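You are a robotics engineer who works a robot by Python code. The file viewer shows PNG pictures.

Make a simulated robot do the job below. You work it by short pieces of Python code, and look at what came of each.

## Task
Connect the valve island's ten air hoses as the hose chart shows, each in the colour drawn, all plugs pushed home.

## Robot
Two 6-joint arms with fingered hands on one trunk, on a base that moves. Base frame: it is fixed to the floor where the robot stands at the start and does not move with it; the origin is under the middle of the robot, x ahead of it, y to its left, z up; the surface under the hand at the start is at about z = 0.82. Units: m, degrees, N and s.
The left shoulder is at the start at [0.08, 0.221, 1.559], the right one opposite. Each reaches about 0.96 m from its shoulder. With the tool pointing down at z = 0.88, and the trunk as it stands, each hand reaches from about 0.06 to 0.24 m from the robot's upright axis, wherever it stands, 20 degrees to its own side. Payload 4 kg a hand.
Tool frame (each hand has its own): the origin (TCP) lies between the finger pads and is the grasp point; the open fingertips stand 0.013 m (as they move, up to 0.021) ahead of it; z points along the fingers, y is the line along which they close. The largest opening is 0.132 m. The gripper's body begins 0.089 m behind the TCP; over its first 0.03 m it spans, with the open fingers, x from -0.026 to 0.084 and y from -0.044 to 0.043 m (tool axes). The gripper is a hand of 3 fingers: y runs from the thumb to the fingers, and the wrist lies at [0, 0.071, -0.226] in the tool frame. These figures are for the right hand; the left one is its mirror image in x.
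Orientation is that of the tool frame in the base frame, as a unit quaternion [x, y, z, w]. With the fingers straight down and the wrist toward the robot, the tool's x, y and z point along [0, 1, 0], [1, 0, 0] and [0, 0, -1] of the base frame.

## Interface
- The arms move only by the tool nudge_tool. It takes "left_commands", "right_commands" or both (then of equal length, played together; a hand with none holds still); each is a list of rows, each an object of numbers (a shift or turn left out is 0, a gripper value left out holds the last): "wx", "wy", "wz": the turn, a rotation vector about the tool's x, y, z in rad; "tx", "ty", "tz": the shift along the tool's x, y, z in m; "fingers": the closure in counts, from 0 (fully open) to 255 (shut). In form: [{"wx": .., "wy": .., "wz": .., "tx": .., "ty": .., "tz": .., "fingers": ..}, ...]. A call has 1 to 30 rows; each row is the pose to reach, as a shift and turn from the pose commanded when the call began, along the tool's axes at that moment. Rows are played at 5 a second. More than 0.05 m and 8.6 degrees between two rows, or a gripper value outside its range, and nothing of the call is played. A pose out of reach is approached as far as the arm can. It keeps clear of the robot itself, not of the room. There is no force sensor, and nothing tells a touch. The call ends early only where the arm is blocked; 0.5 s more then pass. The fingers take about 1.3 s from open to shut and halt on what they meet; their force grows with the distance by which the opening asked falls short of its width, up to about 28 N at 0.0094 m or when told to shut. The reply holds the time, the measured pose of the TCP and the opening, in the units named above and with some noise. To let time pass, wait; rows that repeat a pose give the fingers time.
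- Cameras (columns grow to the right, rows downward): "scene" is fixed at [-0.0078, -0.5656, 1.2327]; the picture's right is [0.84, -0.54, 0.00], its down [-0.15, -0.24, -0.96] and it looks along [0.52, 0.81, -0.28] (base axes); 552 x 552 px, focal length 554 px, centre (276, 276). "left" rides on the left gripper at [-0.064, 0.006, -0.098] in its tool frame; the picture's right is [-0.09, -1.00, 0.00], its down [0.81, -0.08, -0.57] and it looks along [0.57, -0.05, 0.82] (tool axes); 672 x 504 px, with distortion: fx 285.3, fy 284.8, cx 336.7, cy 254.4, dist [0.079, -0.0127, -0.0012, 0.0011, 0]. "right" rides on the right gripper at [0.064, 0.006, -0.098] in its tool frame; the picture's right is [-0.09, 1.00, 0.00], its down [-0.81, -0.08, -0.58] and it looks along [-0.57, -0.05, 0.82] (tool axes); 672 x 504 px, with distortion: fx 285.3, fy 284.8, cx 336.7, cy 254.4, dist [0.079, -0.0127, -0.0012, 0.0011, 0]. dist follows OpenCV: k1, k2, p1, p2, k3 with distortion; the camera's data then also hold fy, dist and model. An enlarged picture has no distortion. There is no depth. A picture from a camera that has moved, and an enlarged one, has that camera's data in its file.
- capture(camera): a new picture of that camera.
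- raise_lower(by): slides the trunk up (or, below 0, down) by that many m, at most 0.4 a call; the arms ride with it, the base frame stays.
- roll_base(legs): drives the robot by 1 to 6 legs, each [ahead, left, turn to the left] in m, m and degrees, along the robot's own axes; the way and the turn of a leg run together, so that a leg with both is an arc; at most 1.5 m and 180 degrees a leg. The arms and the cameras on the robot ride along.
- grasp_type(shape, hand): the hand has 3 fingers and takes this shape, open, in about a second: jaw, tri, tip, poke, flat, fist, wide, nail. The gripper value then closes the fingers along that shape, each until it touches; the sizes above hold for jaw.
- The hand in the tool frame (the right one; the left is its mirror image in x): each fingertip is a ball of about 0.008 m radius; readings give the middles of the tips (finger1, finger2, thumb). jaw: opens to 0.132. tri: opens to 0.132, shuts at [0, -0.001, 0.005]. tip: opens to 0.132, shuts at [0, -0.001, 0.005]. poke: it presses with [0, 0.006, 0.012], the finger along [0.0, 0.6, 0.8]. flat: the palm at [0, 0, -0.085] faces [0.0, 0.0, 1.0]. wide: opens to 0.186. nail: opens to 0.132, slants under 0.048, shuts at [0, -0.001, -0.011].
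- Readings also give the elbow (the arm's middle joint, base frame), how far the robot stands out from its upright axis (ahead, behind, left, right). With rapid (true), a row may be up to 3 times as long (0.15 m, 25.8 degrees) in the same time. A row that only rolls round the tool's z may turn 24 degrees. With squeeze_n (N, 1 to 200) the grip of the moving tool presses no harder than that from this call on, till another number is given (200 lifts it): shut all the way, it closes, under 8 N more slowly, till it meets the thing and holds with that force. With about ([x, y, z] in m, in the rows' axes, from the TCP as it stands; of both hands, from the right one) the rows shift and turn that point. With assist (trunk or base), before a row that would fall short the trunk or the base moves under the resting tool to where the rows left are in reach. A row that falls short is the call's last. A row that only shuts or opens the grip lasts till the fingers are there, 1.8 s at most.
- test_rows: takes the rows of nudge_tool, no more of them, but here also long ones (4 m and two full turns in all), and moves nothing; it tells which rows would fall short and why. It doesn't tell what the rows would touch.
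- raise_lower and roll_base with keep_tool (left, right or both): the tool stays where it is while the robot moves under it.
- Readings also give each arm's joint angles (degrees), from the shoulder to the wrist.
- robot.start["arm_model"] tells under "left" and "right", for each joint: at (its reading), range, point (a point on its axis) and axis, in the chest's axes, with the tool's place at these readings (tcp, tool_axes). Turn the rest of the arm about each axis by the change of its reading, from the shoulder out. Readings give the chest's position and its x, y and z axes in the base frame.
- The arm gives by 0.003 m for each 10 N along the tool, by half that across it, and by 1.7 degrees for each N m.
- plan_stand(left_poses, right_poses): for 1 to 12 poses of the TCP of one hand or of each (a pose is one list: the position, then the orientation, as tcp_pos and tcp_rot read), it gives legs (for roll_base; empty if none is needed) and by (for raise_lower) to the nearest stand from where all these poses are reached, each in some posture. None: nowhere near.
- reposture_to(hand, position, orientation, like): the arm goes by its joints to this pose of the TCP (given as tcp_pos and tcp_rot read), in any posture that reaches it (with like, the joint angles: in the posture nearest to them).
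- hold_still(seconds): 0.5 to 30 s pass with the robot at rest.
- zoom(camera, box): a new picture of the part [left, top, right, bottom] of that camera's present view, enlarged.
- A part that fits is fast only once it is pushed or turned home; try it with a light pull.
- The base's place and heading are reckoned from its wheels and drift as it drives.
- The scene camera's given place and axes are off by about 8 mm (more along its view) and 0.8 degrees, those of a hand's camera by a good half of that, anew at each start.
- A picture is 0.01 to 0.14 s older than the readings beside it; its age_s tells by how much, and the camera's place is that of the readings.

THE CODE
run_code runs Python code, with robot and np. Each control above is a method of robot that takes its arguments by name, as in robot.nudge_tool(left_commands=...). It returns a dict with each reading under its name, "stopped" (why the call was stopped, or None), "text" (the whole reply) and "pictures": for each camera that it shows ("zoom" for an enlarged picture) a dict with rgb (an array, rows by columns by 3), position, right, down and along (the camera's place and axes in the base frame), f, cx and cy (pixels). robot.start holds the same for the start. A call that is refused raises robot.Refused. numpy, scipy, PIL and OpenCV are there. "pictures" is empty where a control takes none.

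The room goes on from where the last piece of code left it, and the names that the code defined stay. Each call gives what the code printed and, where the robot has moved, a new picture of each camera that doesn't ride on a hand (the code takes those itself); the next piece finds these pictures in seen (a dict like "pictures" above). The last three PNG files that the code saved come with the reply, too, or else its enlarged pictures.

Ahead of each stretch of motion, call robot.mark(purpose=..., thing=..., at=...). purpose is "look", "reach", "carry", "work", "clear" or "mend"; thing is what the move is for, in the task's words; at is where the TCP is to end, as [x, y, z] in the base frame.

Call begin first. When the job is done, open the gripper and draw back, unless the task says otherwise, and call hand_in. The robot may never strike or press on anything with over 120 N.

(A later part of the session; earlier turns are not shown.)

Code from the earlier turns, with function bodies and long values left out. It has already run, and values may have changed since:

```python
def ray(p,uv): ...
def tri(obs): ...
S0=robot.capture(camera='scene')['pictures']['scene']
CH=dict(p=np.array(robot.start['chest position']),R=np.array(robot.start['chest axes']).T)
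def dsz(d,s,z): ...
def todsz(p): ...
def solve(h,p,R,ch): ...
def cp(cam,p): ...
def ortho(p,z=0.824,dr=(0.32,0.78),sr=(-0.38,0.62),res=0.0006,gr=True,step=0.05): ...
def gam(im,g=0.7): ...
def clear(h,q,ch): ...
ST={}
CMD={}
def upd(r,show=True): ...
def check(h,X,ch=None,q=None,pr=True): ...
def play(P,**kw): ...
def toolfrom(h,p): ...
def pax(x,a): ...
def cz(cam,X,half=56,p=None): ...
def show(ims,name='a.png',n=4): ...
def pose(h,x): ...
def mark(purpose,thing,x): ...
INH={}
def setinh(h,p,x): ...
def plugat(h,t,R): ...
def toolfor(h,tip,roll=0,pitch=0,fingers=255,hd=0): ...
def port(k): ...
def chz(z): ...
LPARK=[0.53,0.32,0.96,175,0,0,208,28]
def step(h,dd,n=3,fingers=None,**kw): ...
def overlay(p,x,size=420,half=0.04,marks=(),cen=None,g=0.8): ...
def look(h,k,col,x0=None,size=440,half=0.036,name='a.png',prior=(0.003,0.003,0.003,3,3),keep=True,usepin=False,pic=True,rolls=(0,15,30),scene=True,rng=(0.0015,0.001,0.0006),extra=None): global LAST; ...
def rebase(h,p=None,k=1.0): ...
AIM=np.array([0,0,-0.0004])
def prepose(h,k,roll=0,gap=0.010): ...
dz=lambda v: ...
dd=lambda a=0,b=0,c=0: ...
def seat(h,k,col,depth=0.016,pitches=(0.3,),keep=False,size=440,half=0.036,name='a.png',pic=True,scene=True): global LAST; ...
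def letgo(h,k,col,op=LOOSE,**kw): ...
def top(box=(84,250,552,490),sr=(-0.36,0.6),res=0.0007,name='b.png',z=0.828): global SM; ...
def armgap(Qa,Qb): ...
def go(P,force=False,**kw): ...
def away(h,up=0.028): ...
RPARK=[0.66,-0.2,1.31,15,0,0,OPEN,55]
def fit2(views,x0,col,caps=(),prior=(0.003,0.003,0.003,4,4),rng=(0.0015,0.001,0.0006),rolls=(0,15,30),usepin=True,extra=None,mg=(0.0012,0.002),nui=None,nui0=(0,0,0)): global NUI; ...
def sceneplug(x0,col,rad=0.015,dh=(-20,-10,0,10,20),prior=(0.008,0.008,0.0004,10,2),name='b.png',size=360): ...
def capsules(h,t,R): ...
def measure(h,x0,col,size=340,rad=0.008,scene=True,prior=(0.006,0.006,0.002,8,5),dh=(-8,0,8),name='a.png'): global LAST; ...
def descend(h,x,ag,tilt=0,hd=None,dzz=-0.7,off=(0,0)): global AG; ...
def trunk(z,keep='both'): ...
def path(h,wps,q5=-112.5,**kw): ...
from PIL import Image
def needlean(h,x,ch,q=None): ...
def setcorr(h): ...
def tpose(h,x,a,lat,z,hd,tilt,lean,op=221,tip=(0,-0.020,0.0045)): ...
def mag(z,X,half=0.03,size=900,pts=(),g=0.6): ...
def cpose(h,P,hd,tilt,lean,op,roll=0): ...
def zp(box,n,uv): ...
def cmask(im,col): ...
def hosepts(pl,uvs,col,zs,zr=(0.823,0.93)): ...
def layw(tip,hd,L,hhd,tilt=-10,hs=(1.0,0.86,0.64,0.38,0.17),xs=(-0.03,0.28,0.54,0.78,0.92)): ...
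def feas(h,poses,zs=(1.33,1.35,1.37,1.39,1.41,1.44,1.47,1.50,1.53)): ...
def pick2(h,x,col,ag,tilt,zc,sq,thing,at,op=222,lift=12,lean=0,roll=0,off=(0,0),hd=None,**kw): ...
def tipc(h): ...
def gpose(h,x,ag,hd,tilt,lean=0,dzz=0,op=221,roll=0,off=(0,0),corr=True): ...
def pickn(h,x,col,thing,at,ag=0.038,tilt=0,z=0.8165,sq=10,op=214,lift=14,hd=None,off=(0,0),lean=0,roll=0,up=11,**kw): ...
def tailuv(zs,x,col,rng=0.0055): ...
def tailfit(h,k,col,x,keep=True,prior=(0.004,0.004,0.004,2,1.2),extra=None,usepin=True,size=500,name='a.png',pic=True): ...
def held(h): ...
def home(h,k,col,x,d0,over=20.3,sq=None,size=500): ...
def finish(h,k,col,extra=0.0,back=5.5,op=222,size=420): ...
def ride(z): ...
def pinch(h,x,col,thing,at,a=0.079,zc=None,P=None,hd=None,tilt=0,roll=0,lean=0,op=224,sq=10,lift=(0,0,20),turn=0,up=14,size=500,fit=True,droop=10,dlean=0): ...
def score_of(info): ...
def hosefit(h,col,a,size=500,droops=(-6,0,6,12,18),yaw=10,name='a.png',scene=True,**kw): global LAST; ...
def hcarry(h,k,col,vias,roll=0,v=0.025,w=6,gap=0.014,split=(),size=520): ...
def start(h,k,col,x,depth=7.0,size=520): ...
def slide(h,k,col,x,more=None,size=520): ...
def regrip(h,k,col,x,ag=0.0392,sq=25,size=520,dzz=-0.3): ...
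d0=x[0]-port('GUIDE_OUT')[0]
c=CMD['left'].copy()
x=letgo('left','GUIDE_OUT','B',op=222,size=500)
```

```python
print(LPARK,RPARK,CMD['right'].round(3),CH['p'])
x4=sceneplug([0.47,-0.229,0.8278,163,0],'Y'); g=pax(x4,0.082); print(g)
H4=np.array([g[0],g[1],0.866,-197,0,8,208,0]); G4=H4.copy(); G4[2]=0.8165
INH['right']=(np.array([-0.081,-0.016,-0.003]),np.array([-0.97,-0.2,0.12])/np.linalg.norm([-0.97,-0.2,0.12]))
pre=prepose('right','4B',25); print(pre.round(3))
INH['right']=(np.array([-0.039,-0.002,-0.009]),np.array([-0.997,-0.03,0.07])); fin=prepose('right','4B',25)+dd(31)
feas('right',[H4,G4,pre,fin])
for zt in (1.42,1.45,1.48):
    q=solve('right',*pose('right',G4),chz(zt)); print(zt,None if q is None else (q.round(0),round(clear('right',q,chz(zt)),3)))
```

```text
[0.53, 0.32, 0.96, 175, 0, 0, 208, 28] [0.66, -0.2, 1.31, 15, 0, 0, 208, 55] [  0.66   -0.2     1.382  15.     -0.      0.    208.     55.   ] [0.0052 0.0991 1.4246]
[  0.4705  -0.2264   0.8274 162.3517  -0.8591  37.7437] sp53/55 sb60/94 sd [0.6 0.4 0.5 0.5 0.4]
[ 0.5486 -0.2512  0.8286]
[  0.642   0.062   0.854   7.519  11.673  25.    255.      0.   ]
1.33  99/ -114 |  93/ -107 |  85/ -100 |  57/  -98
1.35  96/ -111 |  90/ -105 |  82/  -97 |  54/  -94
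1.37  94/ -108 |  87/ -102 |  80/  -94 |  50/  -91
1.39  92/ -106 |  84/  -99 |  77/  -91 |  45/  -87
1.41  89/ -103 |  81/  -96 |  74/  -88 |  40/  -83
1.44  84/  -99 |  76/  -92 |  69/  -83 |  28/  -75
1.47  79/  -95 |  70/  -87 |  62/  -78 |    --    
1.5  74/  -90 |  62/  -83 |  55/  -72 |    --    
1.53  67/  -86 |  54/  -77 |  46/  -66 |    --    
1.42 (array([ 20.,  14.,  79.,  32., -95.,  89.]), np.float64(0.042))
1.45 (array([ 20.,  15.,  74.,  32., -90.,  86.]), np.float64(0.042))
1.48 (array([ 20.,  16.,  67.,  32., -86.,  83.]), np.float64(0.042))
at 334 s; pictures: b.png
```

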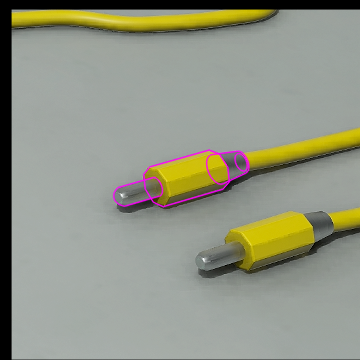

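```python
A=away('left',0.028); A[0]-=0.006
LP=np.array([0.56,0.47,0.97,70,0,0,208,36])
XL=path('left',[A,np.array([0.65,0.34,0.93,20,4,0,210,10]),LP],v=0.035,w=8); bl,QL=check('left',XL)
XR=path('right',[np.array([0.62,-0.2,1.2,-50,0,0,208,60]),np.array([0.57,-0.23,1.0,-130,0,4,208,35]),H4+dz(8)],v=0.044,w=8.3); print(XR[:,7].round(0)); br,QR=check('right',XR); print(armgap(QL,QR))
G4c=G4.copy(); G4c[6]=255
W=[G4c+dz(25),np.array([0.555,-0.235,0.98,-150,0,6,255,28]),np.array([0.57,-0.16,1.20,-80,0,4,255,62]),np.array([0.55,0.02,1.34,-25,0,0,255,68]),np.array([0.47,0.20,1.36,10,0,0,255,72]),np.array([0.52,0.16,1.22,10,0,5,255,55]),np.array([0.585,0.09,1.0,8,6,18,255,22]),pre+dd(-12,0,10),pre]
XC=path('right',W,v=0.04,w=8,start=G4c,q=QR[-1]); print(XC[::2].round(2)); bc,QC=check('right',XC,q=QR[-1]); print(QC[::3].round(0),armgap(QL[-1:],QC))
```

```text
left 13 rows; unreachable [] margin 2@9 clear 0.043@0 q end [  19.    6.  113.  -12. -112.  -40.] max dq 13.0
[56. 57. 58. 59. 60. 61. 63. 65. 66. 66. 65. 64. 63. 60. 58. 55. 52. 48. 45. 40. 36. 31. 26. 21. 16. 12.  8.  4.  1.  0.]
right 30 rows; unreachable [] margin 2@20 clear 0.041@26 q end [  20.   15.   88.   33. -102.   94.] max dq 10.0
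0.24455498690327426
[[   0.55   -0.25    0.83 -197.      0.      8.    255.      0.  ]
 [   0.55   -0.25    0.9  -187.41    0.      7.56  255.      5.93]
 [   0.55   -0.24    0.93 -173.84    0.      6.96  255.     14.34]
 [   0.55   -0.24    0.95 -161.58    0.      6.44  255.     24.68]
 [   0.56   -0.23    0.98 -149.21    0.      5.97  255.     34.98]
 [   0.56   -0.23    1.02 -136.42    0.      5.59  255.     44.79]
 [   0.56   -0.22    1.07 -122.75    0.      5.25  255.     53.33]
 [   0.57   -0.2     1.11 -108.42    0.      4.91  255.     60.71]
 [   0.57   -0.18    1.16  -93.62    0.      4.49  255.     67.15]
 [   0.57   -0.16    1.2   -78.43    0.      3.93  255.     72.68]
 [   0.57   -0.12    1.25  -63.04    0.      2.76  255.     78.07]
 [   0.56   -0.07    1.3   -47.28    0.      1.25  255.     81.6 ]
 [   0.55   -0.01    1.33  -31.63    0.      0.15  255.     79.64]
 [   0.54    0.06    1.35  -17.21    0.      0.    255.     72.86]
 [   0.51    0.13    1.35   -3.13    0.      0.    255.     70.51]
 [   0.47    0.2     1.36    9.72    0.      0.    255.     71.97]
 [   0.5     0.18    1.29   10.      0.      2.37  255.     63.62]
 [   0.52    0.16    1.22   10.      0.      5.17  255.     54.49]
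 [   0.54    0.13    1.14    9.52    1.1     9.11  255.     44.15]
 [   0.56    0.11    1.07    8.64    3.47   13.76  255.     32.98]
 [   0.59    0.09    1.      7.98    6.13   18.21  255.     21.4 ]
 [   0.61    0.07    0.92    7.66    9.59   22.65  255.      7.65]
 [   0.63    0.06    0.86    7.52   11.67   25.    255.      0.  ]]
right 46 rows; unreachable [20, 21, 22] margin 2@25 clear 0.041@2 q end [-16.  23.  71. -17. -86. -80.] max dq 12.0
[[  20.   14.   82.   32.  -97.   90.]
 [  22.   12.   98.   36. -109.   79.]
 [  23.    7.  109.   37. -113.   57.]
 [  23.    2.  119.   34. -113.   36.]
 [  21.    1.  129.   27. -112.   17.]
 [  15.    1.  138.   14. -111.    1.]
 [   5.    4.  145.   -4. -111.  -15.]
 [ -14.   10.  147.  -33. -111.  -31.]
 [ -36.   21.  143.  -67. -113.  -55.]
 [ -52.   31.  132.  -88. -112.  -77.]
 [ -68.   33.  120. -102. -105.  -83.]
 [ -59.   24.  122.  -85. -109.  -81.]
 [ -46.   17.  121.  -62. -110.  -78.]
 [ -32.   13.  113.  -39. -103.  -76.]
 [ -21.   16.   92.  -22.  -95.  -79.]
 [ -16.   23.   71.  -17.  -86.  -80.]] 0.06940334604484552
at 334 s; pictures: none, as the robot has not moved
```

```python
mark('reach','yellow hose plug',G4); go({'left':XL,'right':XR})
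upd(robot.grasp_type(shape='nail',hand='right')); CMD['right'][6]=0
x=measure('right',x4,'Y',size=500); setcorr('right'); pr=cp('right',LAST['p'])
Image.fromarray(ortho(pr,z=0.825,dr=(0.44,0.76),sr=(-0.39,-0.13),res=0.0004,step=0.02)).save('b.png')
```

```text
left 13 rows; unreachable [] margin 2@9 clear 0.043@0 q end [  19.    6.  113.  -12. -112.  -40.] max dq 13.0
right 30 rows; unreachable [] margin 2@20 clear 0.041@26 q end [  20.   15.   88.   33. -102.   94.] max dq 10.0
rp25/25 rb45/76 rf19/20 rh8/9 sp55/55 sb48/92 sd [0.6 0.3 0.4 0.2 0.3] shift [ 0.1 -0.4 -0.7] 
 plug [  0.4705  -0.2266   0.8275 163.7326  -0.3925  13.603 ] centre z 0.8277
corr [-0.3 -1.4 -4. ] meas-vis [ 0.3  0.6 -0.2]
at 342 s; pictures: scene, a.png, b.png
```

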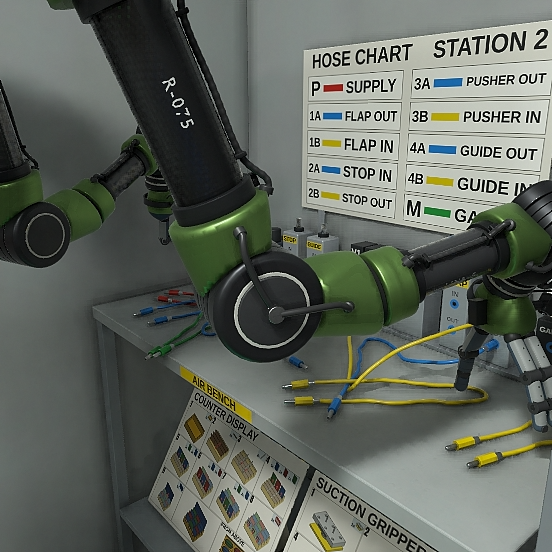

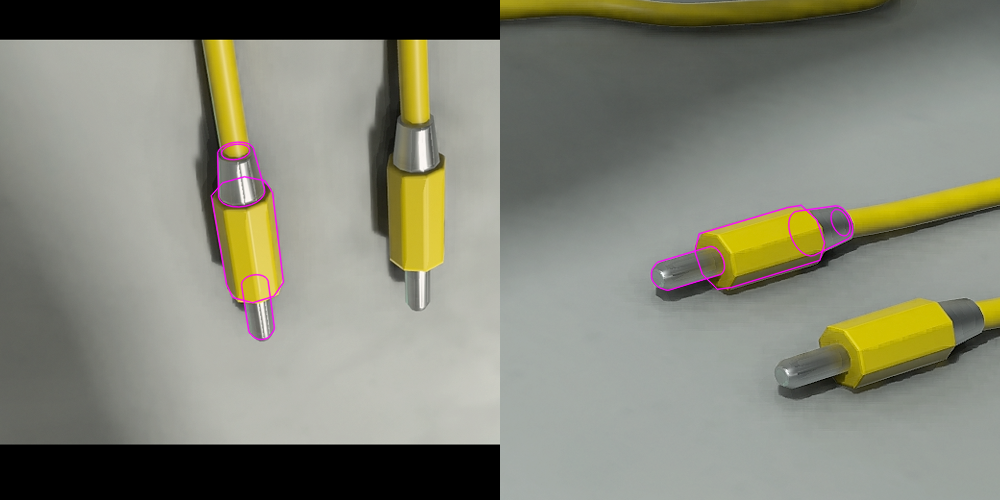

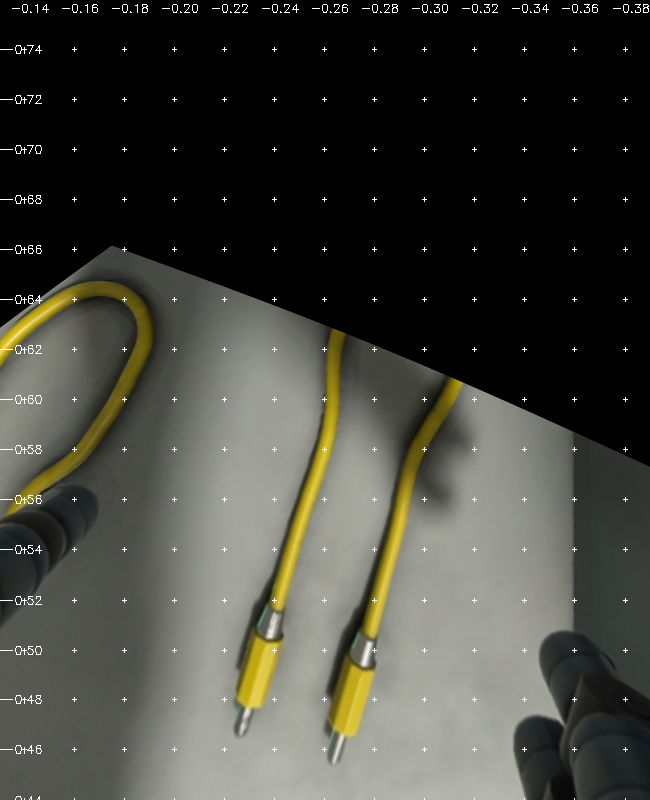

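```python
x4=x.copy()
x=pinch('right',x4,'Y','yellow hose plug to 4B',port('4B')-[0.08,0,0],P=[0.5435,-0.2483,0.8284],hd=-198,roll=7,op=224,sq=10,lift=(0,2,22),fit=False,up=16)
x=hosefit('right','Y',0.076,size=520)
```

```text
right 8 rows; unreachable [] margin 13@0 clear 0.037@4 q end [ 21.  13.  79.  33. -94.  89.] max dq 3.0
pressed [1.4 1.1 6. ] [[0.012, 0.0071, -0.0098], [-0.0127, 0.0066, -0.0083], [0.0, -0.0089, -0.0112]]
right 4 rows; unreachable [] margin 18@3 clear 0.037@0 q end [ 21.  13.  83.  33. -97.  91.] max dq 2.0
[[0.012, 0.005, -0.01], [-0.0123, 0.0049, -0.0101], [0.0009, -0.0083, -0.0121]]
rp17/17 rb67/74 rf27/28 rh6/12 sp37/57 sb65/96 sd [0.1 0.1 0.1 0.2 0.2] [  0.475   -0.2101   0.8402 151.4753  -6.729   16.834 ]
in hand: tip [-75.  -16.2  -3.6] dir [-0.976 -0.195  0.095]
at 347 s; pictures: scene, a.png
```

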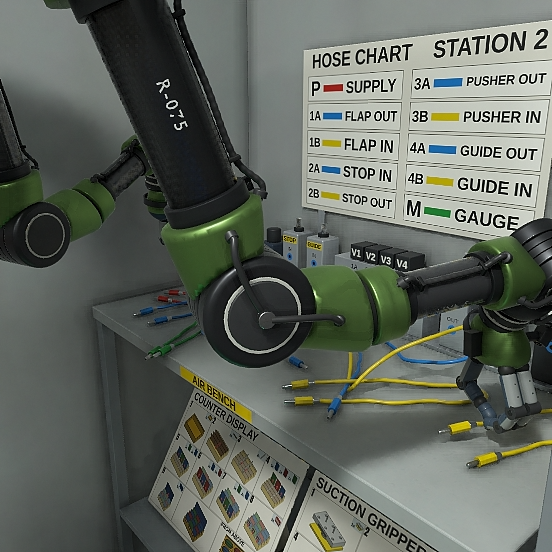

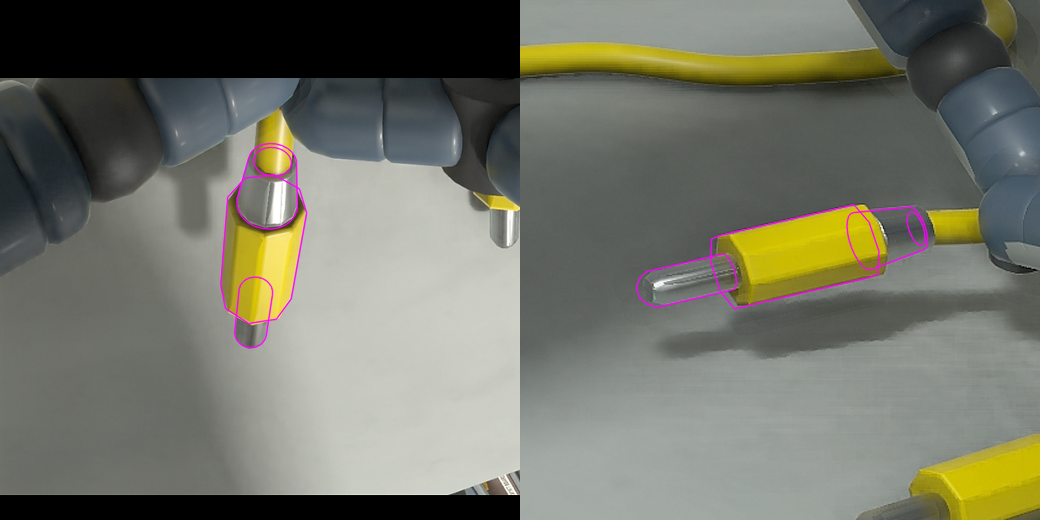

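```python
rebase('right',LAST['p'])
W=[np.array([0.555,-0.238,0.97,-158,0,6,255,24]),np.array([0.61,-0.18,1.17,-90,0,4,255,62]),np.array([0.615,-0.02,1.31,-35,0,0,255,70]),np.array([0.49,0.18,1.36,5,0,0,255,72])]
XC=path('right',W,v=0.04,w=8); mark('carry','yellow hose plug to 4B',port('4B')-[0.08,0,0]); go({'right':XC}); print(ST['right_fingertips'])
p=robot.capture(camera='left')['pictures']['left']; Image.fromarray(gam(p['rgb'],0.75)).save('a.png')
```

```text
right 31 rows; unreachable [] margin 2@7 clear 0.039@1 q end [ -64.   33.  122.  -99. -106.  -80.] max dq 10.0
[[0.0114, 0.0014, -0.0125], [-0.0119, 0.0041, -0.0111], [0.0001, -0.0059, -0.0132]]
at 356 s; pictures: scene, a.png
```

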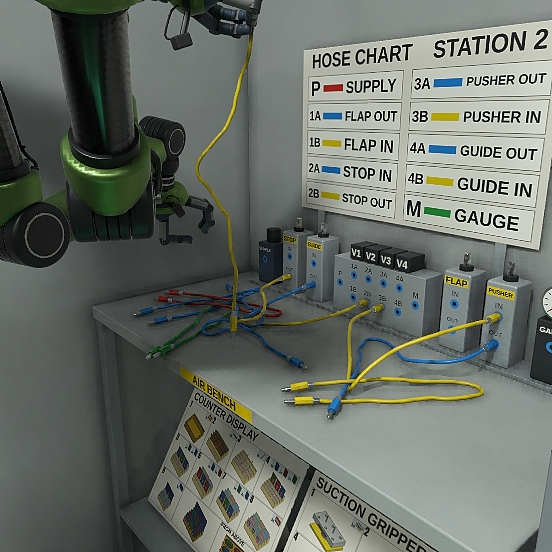

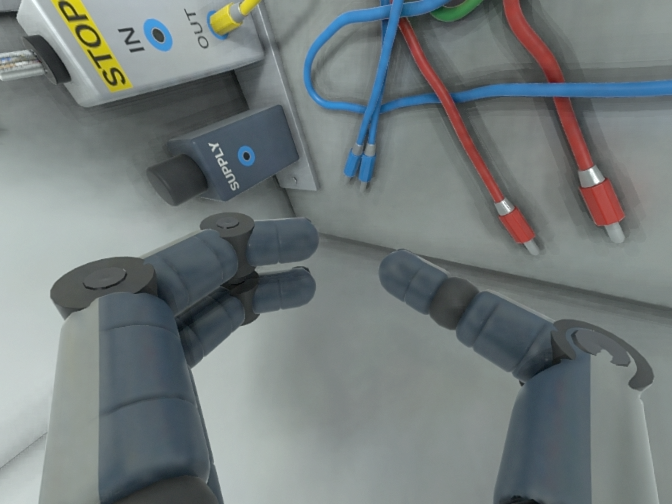

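```python
pre=prepose('right','4B',25,gap=0.03); pre[2]+=0.012; print(pre.round(3))
W=[np.array([0.455,0.195,1.33,6,0,0,255,71]),np.array([0.52,0.15,1.19,8,0,5,255,52]),np.array([0.58,0.09,1.0,8,6,18,255,22]),pre]
XC=path('right',W,v=0.038,w=8); go({'right':XC}); print(ST['right_fingertips'])
x=hosefit('right','Y',0.072,size=520,droops=(-8,0,8,16,24),yaw=14)
Image.fromarray(gam(LAST['p']['rgb'],0.75)).save('b.png')
```

```text
[  0.627   0.063   0.869   7.83   10.175  25.    255.      0.   ]
right 17 rows; unreachable [] margin 3@5 clear 0.113@16 q end [-17.  22.  76. -16. -90. -81.] max dq 9.0
arm gap 0.065
[[0.0114, 0.0014, -0.0125], [-0.0119, 0.0041, -0.0111], [0.0004, -0.0068, -0.0127]]
rp22/33 rb13/65 rf1/7 sb3/25 sd [0.6 0.2 0.4 1.  0.8] [  0.6753   0.0274   0.8925 -28.7663  15.462   30.4688]
in hand: tip [-45.4 -29.9 -30.2] dir [-0.809 -0.466 -0.358]
at 364 s; pictures: scene, a.png, b.png
```

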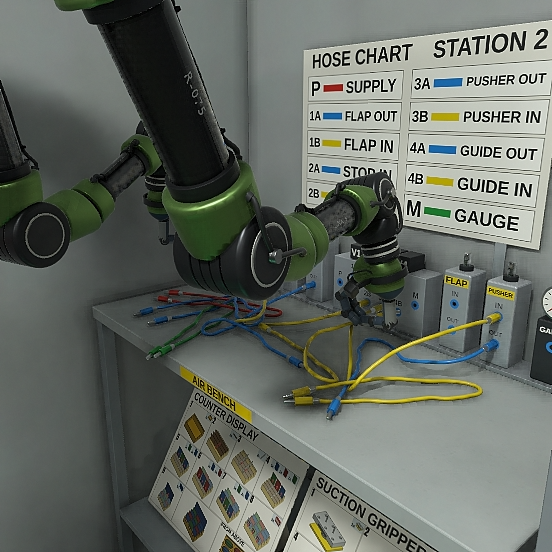

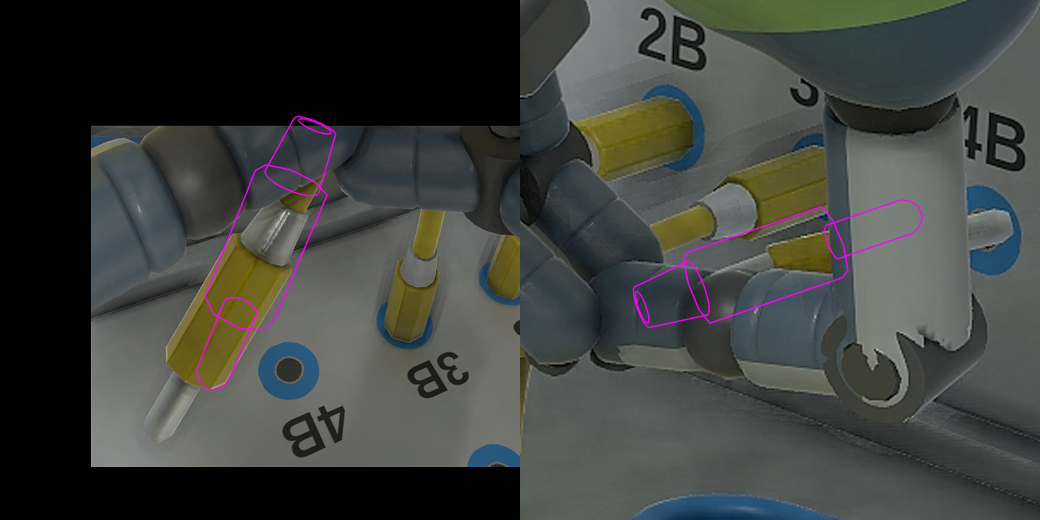

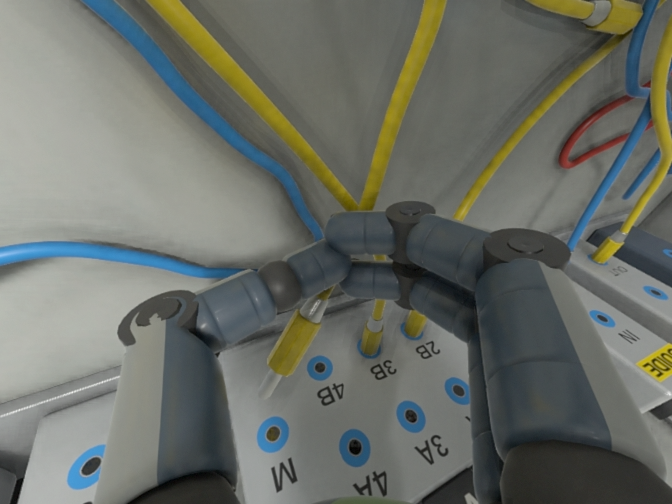

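```python
pr=cp('right',LAST['p']); zs=LAST['zs']
Image.fromarray(gam(zs['rgb'],0.7)).resize((828,828),Image.BICUBIC).save('a.png'); top(sr=(-0.2,0.6))
```

```text
at 364 s; pictures: a.png, b.png
```

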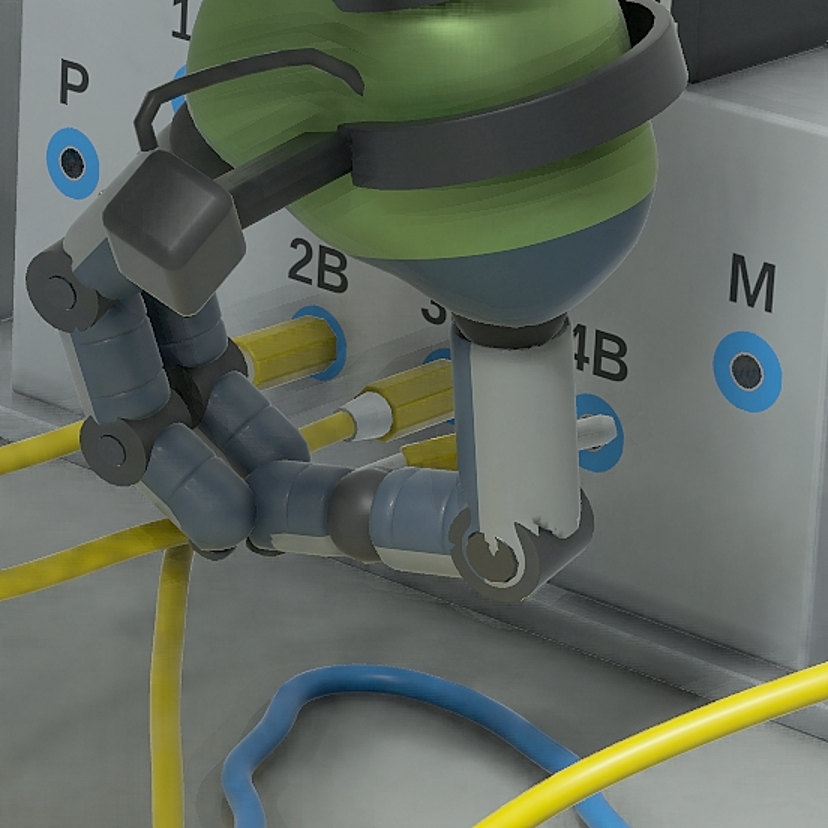

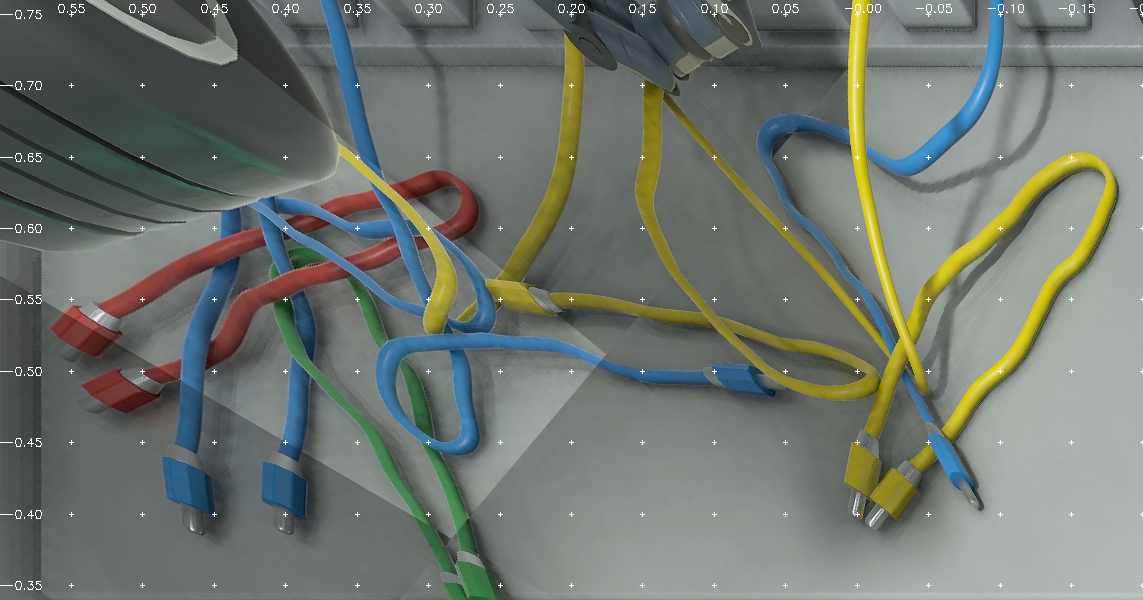

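```python
h='right'
p=robot.capture(camera=h)['pictures'][h]; pc=cp(h,p)
X0=dsz(0.67,0.035,0.878)
zr=cz(h,X0,half=110,p=p); zs=cz('scene',X0,half=46,p=S0)
print(zr['rgb'].shape,zs['rgb'].shape)
Image.fromarray(gam(p['rgb'],0.8)).save('a.png')
Image.fromarray(gam(zr['rgb'],0.8)).save('b.png')
Image.fromarray(gam(zs['rgb'],0.8)).resize((zs['rgb'].shape[1]*2,zs['rgb'].shape[0]*2),Image.BICUBIC).save('c.png')
```

```text
(506, 672, 3) (552, 552, 3)
at 364 s; pictures: a.png, b.png, c.png
```

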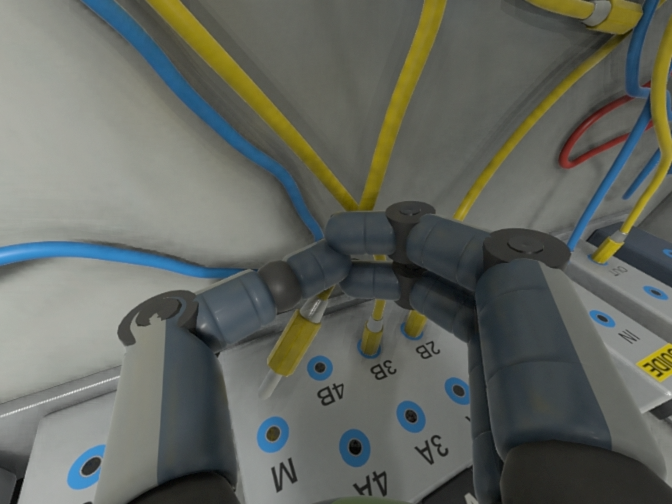

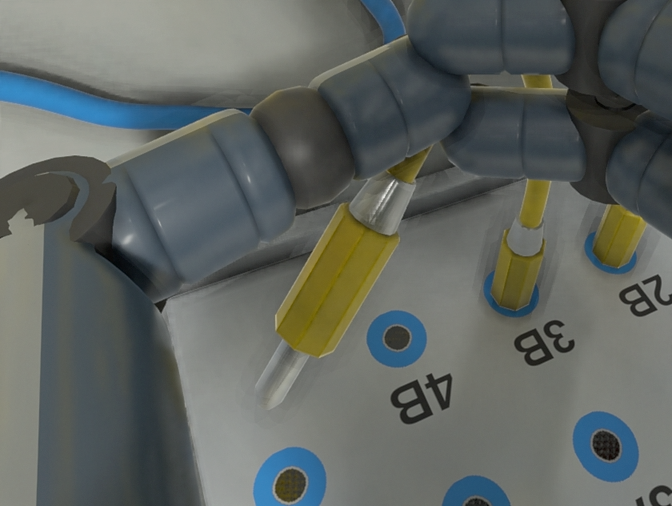

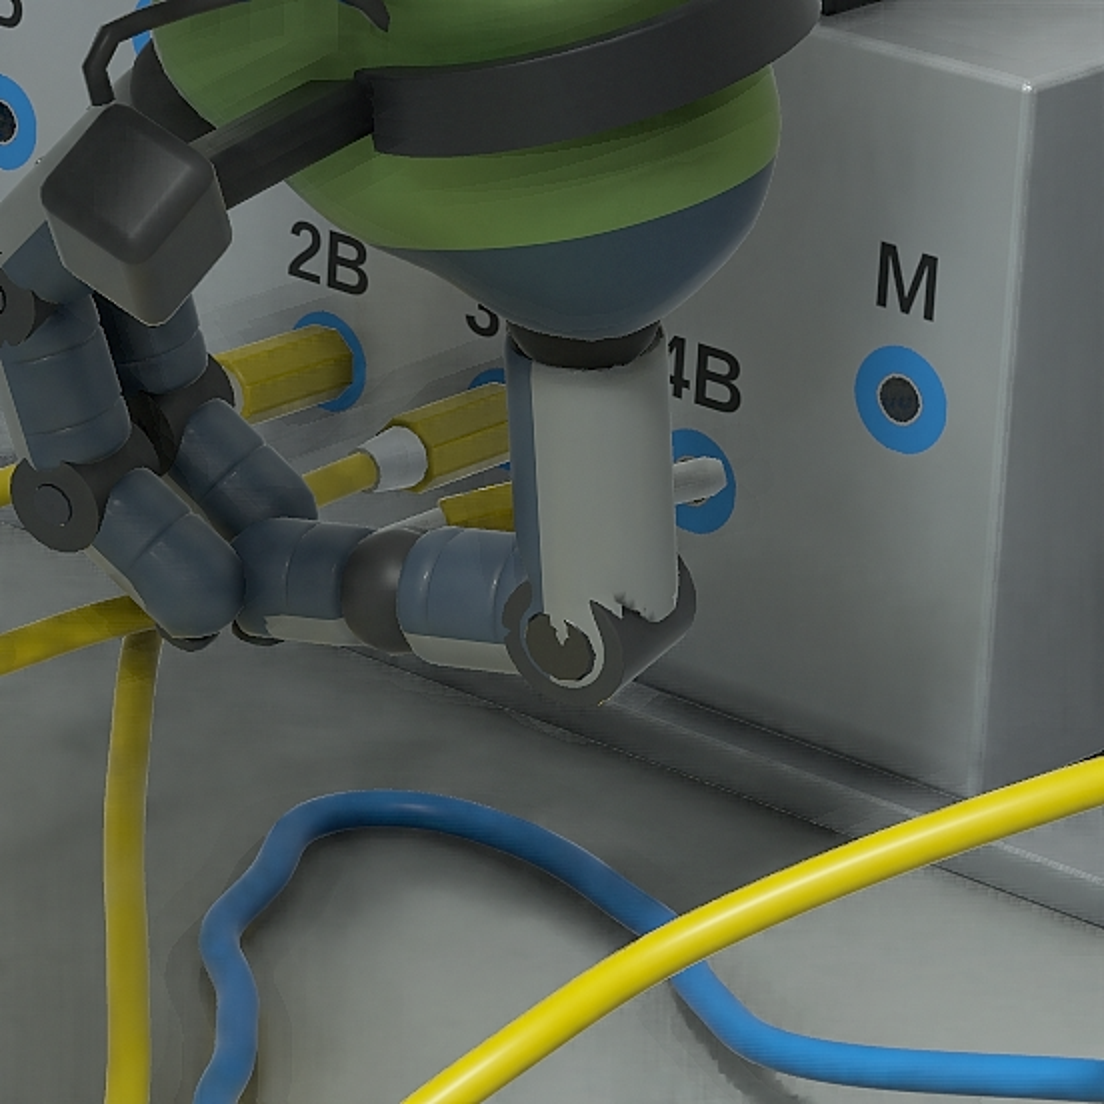

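```python
t,R=toolfrom(h,p)
A,e1=tri([(zr,(267,403)),(zs,(362,237))]); B,e2=tri([(zr,(375,216)),(zs,(223,261))])
a_,b_=todsz(A),todsz(B); print(a_,b_,e1,e2,np.linalg.norm(A-B))
v=a_-b_; x0=np.r_[a_,np.degrees(np.arctan2(v[1],v[0])),np.degrees(np.arcsin(v[2]/np.linalg.norm(v)))]; print(x0)
x,info=fit2([zr,zs],x0,'Y',capsules(h,t,R),prior=(0.004,0.004,0.004,6,6),rng=(0.0025,0.0012,0.0007),rolls=(0,22.5,40))
print(info,x.round(4)); setinh(h,p,x); show([overlay(zr,x,520,0.045),overlay(zs,x,520,0.045)])
LAST=dict(p=p,zr=zr,zs=zs,x=x,t=t,R=R)
print(tipc(h),prepose(h,'4B',25,0.014))
```

```text
[0.6883 0.0172 0.891 ] [0.6536 0.0415 0.8837] [np.float64(0.000817560657928733), np.float64(0.0008175606579287816)] [np.float64(0.0004256119946020255), np.float64(0.0004256119946022064)] 0.04298219045434468
[  0.6883   0.0172   0.891  -34.8992   9.7976]
rp32/38 rb72/85 rf15/15 rh5/5 sp16/25 sb5/5 sd [0.3 0.2 0.2 0.5 0.5] [  0.6895   0.0167   0.8909 -39.6873  14.7961   0.9677]
in hand: tip [-57.6 -42.9 -32. ] dir [-0.689 -0.587 -0.426]
[ 0.     -0.0012 -0.012 ] [  0.6407   0.0522   0.8669  45.391  -10.7161  25.     255.       0.    ]
at 364 s; pictures: a.png
```

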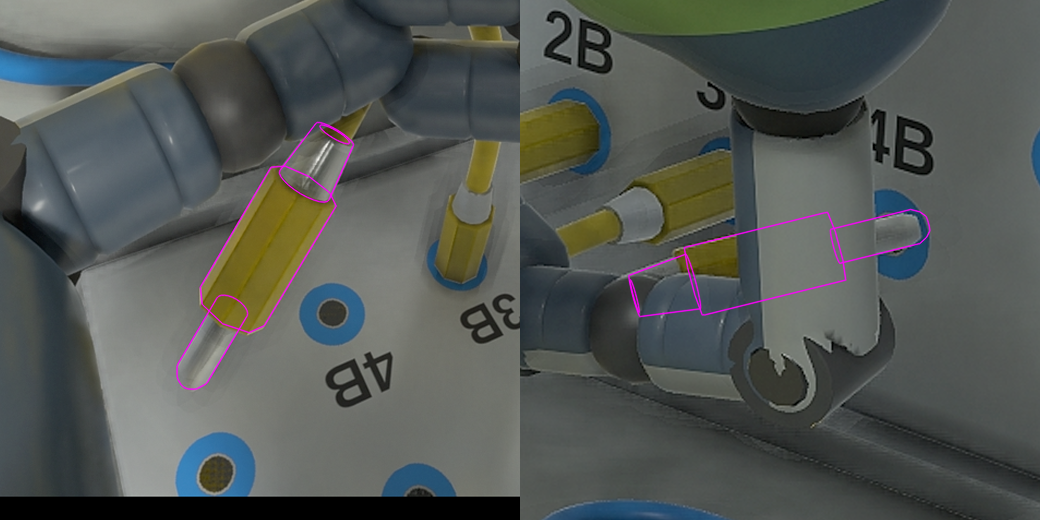

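```python
o,v=ray(zs,(514,44)); o,v=todsz(o),todsz(v); print('corner',o+v*(0.7332-o[0])/v[0])
print(ST['right_fingertips'])
for rl in (-10,0,10,25):
    y=prepose(h,'4B',rl,-0.006); print(rl,y.round(3)); t_,R_=pose(h,y)
    for c in capsules(h,t_,R_): print('   ',todsz(c[0]).round(3),todsz(c[1]).round(3),c[2])
```

```text
corner [0.7332 0.0007 0.9452]
[[0.0114, 0.0014, -0.0125], [-0.0119, 0.0041, -0.0111], [0.0004, -0.0068, -0.0127]]
-10 [  0.661   0.054   0.87   30.284 -36.644 -10.    255.      0.   ]
    [0.657 0.056 0.886] [0.645 0.076 0.886] 0.008
    [0.645 0.076 0.886] [0.646 0.103 0.905] 0.009
    [0.646 0.103 0.905] [0.673 0.113 0.944] 0.011
    [0.671 0.067 0.871] [0.659 0.087 0.871] 0.008
    [0.659 0.087 0.871] [0.66  0.114 0.89 ] 0.009
    [0.66  0.114 0.89 ] [0.689 0.123 0.93 ] 0.011
    [0.669 0.054 0.88 ] [0.708 0.04  0.916] 0.0085
    [0.708 0.04  0.916] [0.716 0.07  0.945] 0.012
0 [  0.661   0.053   0.869  35.951 -31.214   0.    255.      0.   ]
    [0.657 0.052 0.886] [0.645 0.072 0.889] 0.008
    [0.645 0.072 0.889] [0.645 0.096 0.912] 0.009
    [0.645 0.096 0.912] [0.673 0.099 0.952] 0.011
    [0.671 0.066 0.873] [0.659 0.086 0.876] 0.008
    [0.659 0.086 0.876] [0.659 0.109 0.899] 0.009
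    [0.659 0.109 0.899] [0.689 0.111 0.94 ] 0.011
    [0.669 0.052 0.88 ] [0.708 0.032 0.912] 0.0085
    [0.708 0.032 0.912] [0.716 0.056 0.946] 0.012
10 [  0.661   0.053   0.868  40.697 -24.19   10.    255.      0.   ]
    [0.657 0.049 0.885] [0.645 0.068 0.892] 0.008
    [0.645 0.068 0.892] [0.645 0.086 0.919] 0.009
    [0.645 0.086 0.919] [0.673 0.081 0.959] 0.011
    [0.671 0.064 0.874] [0.659 0.083 0.882] 0.008
    [0.659 0.083 0.882] [0.659 0.102 0.909] 0.009
    [0.659 0.102 0.909] [0.689 0.095 0.949] 0.011
    [0.669 0.049 0.878] [0.708 0.023 0.906] 0.0085
    [0.708 0.023 0.906] [0.716 0.041 0.945] 0.012
25 [  0.661   0.052   0.867  45.391 -10.716  25.    255.      0.   ]
    [0.657 0.043 0.881] [0.645 0.058 0.894] 0.008
    [0.645 0.058 0.894] [0.645 0.067 0.926] 0.009
    [0.645 0.067 0.926] [0.673 0.049 0.962] 0.011
    [0.671 0.061 0.876] [0.659 0.077 0.889] 0.008
    [0.659 0.077 0.889] [0.659 0.085 0.921] 0.009
    [0.659 0.085 0.921] [0.689 0.065 0.957] 0.011
    [0.669 0.046 0.875] [0.708 0.012 0.893] 0.0085
    [0.708 0.012 0.893] [0.716 0.015 0.935] 0.012
at 364 s; pictures: none, as the robot has not moved
```

```python
def palmclear(h,y,ztop=0.9455):
    t_,R_=pose(h,y); g=np.array([[a,b,c] for a in np.linspace(-0.028,0.028,5) for b in np.linspace(-0.046,0.046,7) for c in np.linspace(-0.138,-0.085,6)])
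    Pn=np.array([todsz(t_+R_@q) for q in g]); dx=0.7332-Pn[:,0]; dzz=Pn[:,2]-ztop
    dist=np.where((dx>0)&(dzz>0),np.hypot(dx,dzz),np.maximum(dx,dzz)); i=dist.argmin(); return dist[i].round(4),g[i].round(3),Pn[i].round(3)
for rl in (25,30,35,40,45):
    y=prepose(h,'4B',rl,-0.005); t_,R_=pose(h,y); C=capsules(h,t_,R_)
    print(rl,y.round(3),palmclear(h,y),'thumb',todsz(C[-1][0]).round(3),todsz(C[-1][1]).round(3)); check(h,path(h,[y],v=0.02,w=6))
```

```text
25 [  0.66    0.052   0.867  45.391 -10.716  25.    255.      0.   ] (np.float64(-0.0131), array([-0.028, -0.046, -0.096]), array([0.746, 0.023, 0.928])) thumb [0.707 0.012 0.893] [0.715 0.015 0.935]
right 9 rows; unreachable [] margin 10@8 clear 0.016@8 q end [ -17.   53.   20.  -19.  -75. -115.] max dq 11.0
30 [  0.66    0.052   0.866  46.153  -5.63   30.    255.      0.   ] (np.float64(-0.0133), array([-0.028, -0.046, -0.106]), array([0.751, 0.013, 0.932])) thumb [0.707 0.009 0.887] [0.715 0.007 0.929]
right 9 rows; unreachable [] margin 12@8 clear 0.010@8 q end [ -14.   52.   22.  -12.  -74. -119.] max dq 9.0
35 [  0.66    0.052   0.866  46.467  -0.402  35.    255.      0.   ] (np.float64(-0.0176), array([-0.028, -0.046, -0.106]), array([0.751, 0.005, 0.926])) thumb [0.707 0.007 0.881] [ 0.715 -0.     0.922]
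right 9 rows; unreachable [] margin 17@8 clear 0.010@8 q end [ -12.   49.   27.   -4.  -74. -124.] max dq 9.0
40 [  0.66    0.052   0.865  46.324   4.844  40.    255.      0.   ] (np.float64(-0.0184), array([-0.028, -0.046, -0.117]), array([ 0.755, -0.007,  0.927])) thumb [0.707 0.006 0.874] [ 0.715 -0.007  0.915]
right 9 rows; unreachable [] margin 18@8 clear 0.010@8 q end [  -9.   48.   28.    3.  -72. -128.] max dq 9.0
45 [  0.66    0.053   0.864  45.727   9.985  45.    255.      0.   ] (np.float64(-0.0222), array([-0.028, -0.046, -0.117]), array([ 0.755, -0.014,  0.919])) thumb [0.707 0.005 0.868] [ 0.715 -0.012  0.906]
right 10 rows; unreachable [] margin 14@9 clear 0.010@9 q end [  -7.   49.   24.   11.  -69. -133.] max dq 10.0
at 364 s; pictures: none, as the robot has not moved
```

```python
def palmclear(h,y,ztop=0.9455,pw_=3.0):
    t_,R_=pose(h,y); u=np.random.RandomState(0).normal(size=(3000,3)); u/= (np.abs(u)**pw_).sum(1,keepdims=True)**(1/pw_); g=u*[0.028,0.046,0.032]+[0,0,-0.117]
    Pn=np.array([todsz(t_+R_@q) for q in g]); dx=0.7332-Pn[:,0]; dzz=Pn[:,2]-ztop
    dist=np.where((dx>0)&(dzz>0),np.hypot(dx,dzz),np.maximum(dx,dzz)); i=dist.argmin(); return float(dist[i].round(4)),g[i].round(3),Pn[i].round(3)
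for rl in (-15,-10,-5,0,5,10,15,25):
    y=prepose(h,'4B',rl,-0.005); t_,R_=pose(h,y); C=capsules(h,t_,R_)
    print(rl,y.round(3),palmclear(h,y),'thumb',todsz(C[-1][0]).round(3),todsz(C[-1][1]).round(3),'wrist',todsz(t_+R_@[0,0.071,-0.226]).round(3)); check(h,path(h,[y],v=0.02,w=6))
```

```text
-15 [  0.66    0.054   0.87   27.191 -38.814 -15.    255.      0.   ] (-0.0048, array([-0.023, -0.033, -0.103]), array([0.738, 0.088, 0.94 ])) thumb [0.707 0.044 0.917] [0.715 0.076 0.944] wrist [0.713 0.224 1.026]
right 13 rows; unreachable [] margin 2@12 clear 0.097@12 q end [-36.  49.  12. -72. -94. -48.] max dq 14.0
-10 [  0.66    0.054   0.87   30.284 -36.644 -10.    255.      0.   ] (-0.0036, array([-0.025, -0.029, -0.103]), array([0.737, 0.087, 0.941])) thumb [0.707 0.04  0.916] [0.715 0.07  0.945] wrist [0.713 0.211 1.039]
right 13 rows; unreachable [] margin 4@12 clear 0.064@4 q end [-33.  51.  14. -65. -90. -67.] max dq 10.0
-5 [  0.66    0.053   0.87   33.214 -34.119  -5.    255.      0.   ] (-0.0025, array([-0.025, -0.029, -0.103]), array([0.737, 0.081, 0.943])) thumb [0.707 0.036 0.914] [0.715 0.063 0.946] wrist [0.713 0.196 1.051]
right 12 rows; unreachable [11] margin 1@11 clear 0.047@5 q end [-31.  54.  11. -59. -86. -76.] max dq 11.0
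0 [  0.66    0.053   0.869  35.951 -31.214   0.    255.      0.   ] (-0.0025, array([-0.023, -0.031, -0.1  ]), array([0.736, 0.07 , 0.943])) thumb [0.707 0.032 0.912] [0.715 0.056 0.946] wrist [0.713 0.179 1.063]
right 12 rows; unreachable [11] margin -8@11 clear 0.041@6 q end [-29.  59.   2. -53. -80. -81.] max dq 16.0
5 [  0.66    0.053   0.869  38.458 -27.908   5.    255.      0.   ] (-0.002, array([-0.02 , -0.035, -0.098]), array([0.735, 0.057, 0.943])) thumb [0.707 0.028 0.909] [0.715 0.049 0.946] wrist [0.713 0.16  1.073]
right 11 rows; unreachable [] margin 10@10 clear 0.037@6 q end [-27.  52.  20. -47. -83. -94.] max dq 11.0
10 [  0.66    0.053   0.868  40.697 -24.19   10.    255.      0.   ] (-0.002, array([-0.02 , -0.035, -0.098]), array([0.735, 0.049, 0.943])) thumb [0.707 0.023 0.906] [0.715 0.041 0.945] wrist [0.713 0.139 1.083]
right 10 rows; unreachable [9] margin 1@9 clear 0.035@6 q end [-24.  57.  11. -40. -78. -97.] max dq 11.0
15 [  0.66    0.052   0.868  42.627 -20.064  15.    255.      0.   ] (-0.0025, array([-0.017, -0.038, -0.099]), array([0.736, 0.037, 0.942])) thumb [0.707 0.019 0.902] [0.715 0.032 0.942] wrist [0.713 0.115 1.09 ]
right 10 rows; unreachable [9] margin -1@9 clear 0.030@6 q end [ -22.   59.    9.  -34.  -75. -102.] max dq 11.0
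25 [  0.66    0.052   0.867  45.391 -10.716  25.    255.      0.   ] (-0.006, array([-0.016, -0.042, -0.104]), array([0.739, 0.016, 0.939])) thumb [0.707 0.012 0.893] [0.715 0.015 0.935] wrist [0.713 0.061 1.098]
right 9 rows; unreachable [] margin 10@8 clear 0.016@8 q end [ -17.   53.   20.  -19.  -75. -115.] max dq 11.0
at 364 s; pictures: none, as the robot has not moved
```

```python
rebase(h,LAST['p'])
y=toolfor(h,port('4B')+AIM-[0.012,0,0],roll=18,pitch=5,hd=-6); print(y.round(3),palmclear(h,y+dd(17)))
X=path(h,[y],v=0.016,w=5); b,Q=check(h,X)
print([ (plugat(h,*pose(h,r))[:3]-port('4B')).round(3).tolist() for r in X])
check(h,np.array([y+dd(v) for v in (0,6,12,18)]),q=Q[-1])
```

```text
[  0.643   0.06    0.861  37.827 -11.042  18.    255.      0.   ] (0.0011, array([-0.021, -0.038, -0.108]), array([0.732, 0.029, 0.946]))
right 10 rows; unreachable [] margin 24@2 clear 0.043@9 q end [ -20.   45.   36.  -24.  -85. -107.] max dq 6.0
[[-0.041, -0.038, 0.022], [-0.036, -0.034, 0.019], [-0.031, -0.029, 0.016], [-0.027, -0.025, 0.014], [-0.023, -0.02, 0.011], [-0.02, -0.015, 0.008], [-0.017, -0.01, 0.005], [-0.014, -0.005, 0.002], [-0.013, -0.002, 0.0], [-0.012, 0.0, -0.0]]
right 4 rows; unreachable [] margin 5@3 clear 0.025@3 q end [ -19.   56.   15.  -25.  -75. -103.] max dq 11.0
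at 364 s; pictures: none, as the robot has not moved
```

```python
xs=np.r_[port('4B')+[0.016,0,0],0,0]
feas(h,[y,y+dd(18),gpose(h,xs,0.0392,1,4,roll=25)+dd(4)])
```

```text
1.33  57/ -101 |  49/  -98 |  55/  -97
1.35  53/  -98 |  46/  -95 |  52/  -94
1.37  50/  -95 |  41/  -91 |  48/  -90
1.39  45/  -91 |  35/  -87 |  43/  -86
1.41  40/  -87 |  27/  -82 |  37/  -82
1.44  28/  -80 |    --     |  22/  -73
1.47    --     |    --     |    --    
1.5    --     |    --     |    --    
1.53    --     |    --     |    --
at 364 s; pictures: none, as the robot has not moved
```

```python
mark('carry','yellow hose plug to 4B',y)
trunk(1.39)
X=path(h,[y],v=0.016,w=5); go({h:X}); print(ST[h+'_fingertips'])
x=look(h,'4B','Y',usepin=True,prior=(0.005,0.005,0.005,6,6),rolls=(22,7,37),size=520,half=0.045,rng=(0.003,0.0018,0.001,0.0006))
```

```text
trunk 1.4059 [array([-1.4,  0.4, -2.3]), array([ 0.3, -0.2, -0.2])]
right 10 rows; unreachable [] margin 21@2 clear 0.043@9 q end [ -20.   44.   41.  -24.  -88. -109.] max dq 5.0
[[0.0114, 0.0014, -0.0125], [-0.0119, 0.0041, -0.0111], [0.0004, -0.0068, -0.0127]]
ring 89 [-0.7 -0.9 -1.1] rp41/41 rb55/88 rf16/16 rh5/6 sd [0.6 0.2 0.5 0.6 0.9] 
 tip-port [-13.6  -1.9   1.3] hd,pitch,roll [-7.2  6.4 -5.5] | vs model [-1.1 -2.4  3.5 -1.2  1.6] | tool-cmd [-0.5  0.5 -1.5] [-0.08 -0.29 -0.05] lean -2.9
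at 367 s; pictures: scene, a.png
```

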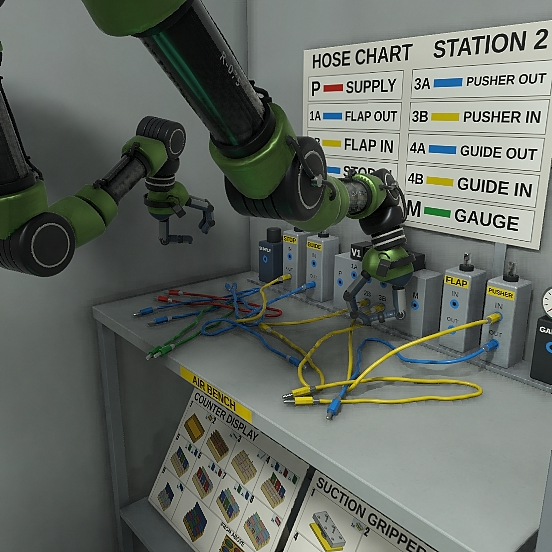

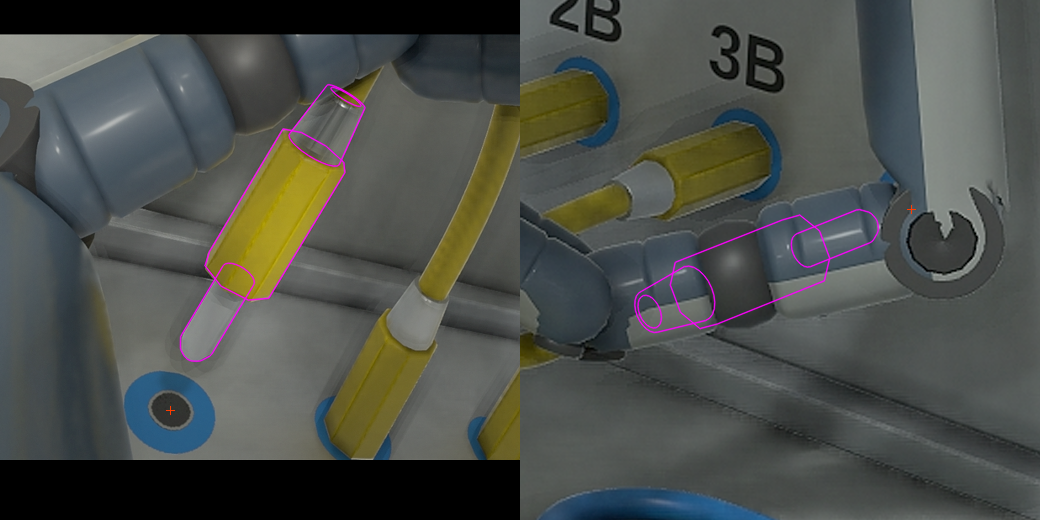

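```python
print((INH[h][0]*1000).round(1),INH[h][1].round(3))
old=np.array([-57.6,-42.9,-32.])/1000; cam=np.array([0.064,0.006,-0.098])
r_=(old-cam)/np.linalg.norm(old-cam); e=INH[h][0]-old; print('along ray',e@r_*1000,'across',((e-r_*(e@r_))*1000).round(1),'ray',todsz(LAST['R']@r_).round(2))
Image.fromarray(gam(LAST['zr']['rgb'],0.7)).resize((1008,759),Image.BICUBIC).save('a.png')
Image.fromarray(gam(cz('scene',dsz(0.72,0.03,0.92),half=46,p=S0)['rgb'],0.7)).resize((828,828),Image.BICUBIC).save('b.png')
```

```text
[-54.6 -43.1 -35.3] [-0.668 -0.592 -0.452]
along ray -3.886188616509491 across [-0.2 -1.5 -1.5] ray [ 0.67  0.29 -0.68]
at 367 s; pictures: a.png, b.png
```

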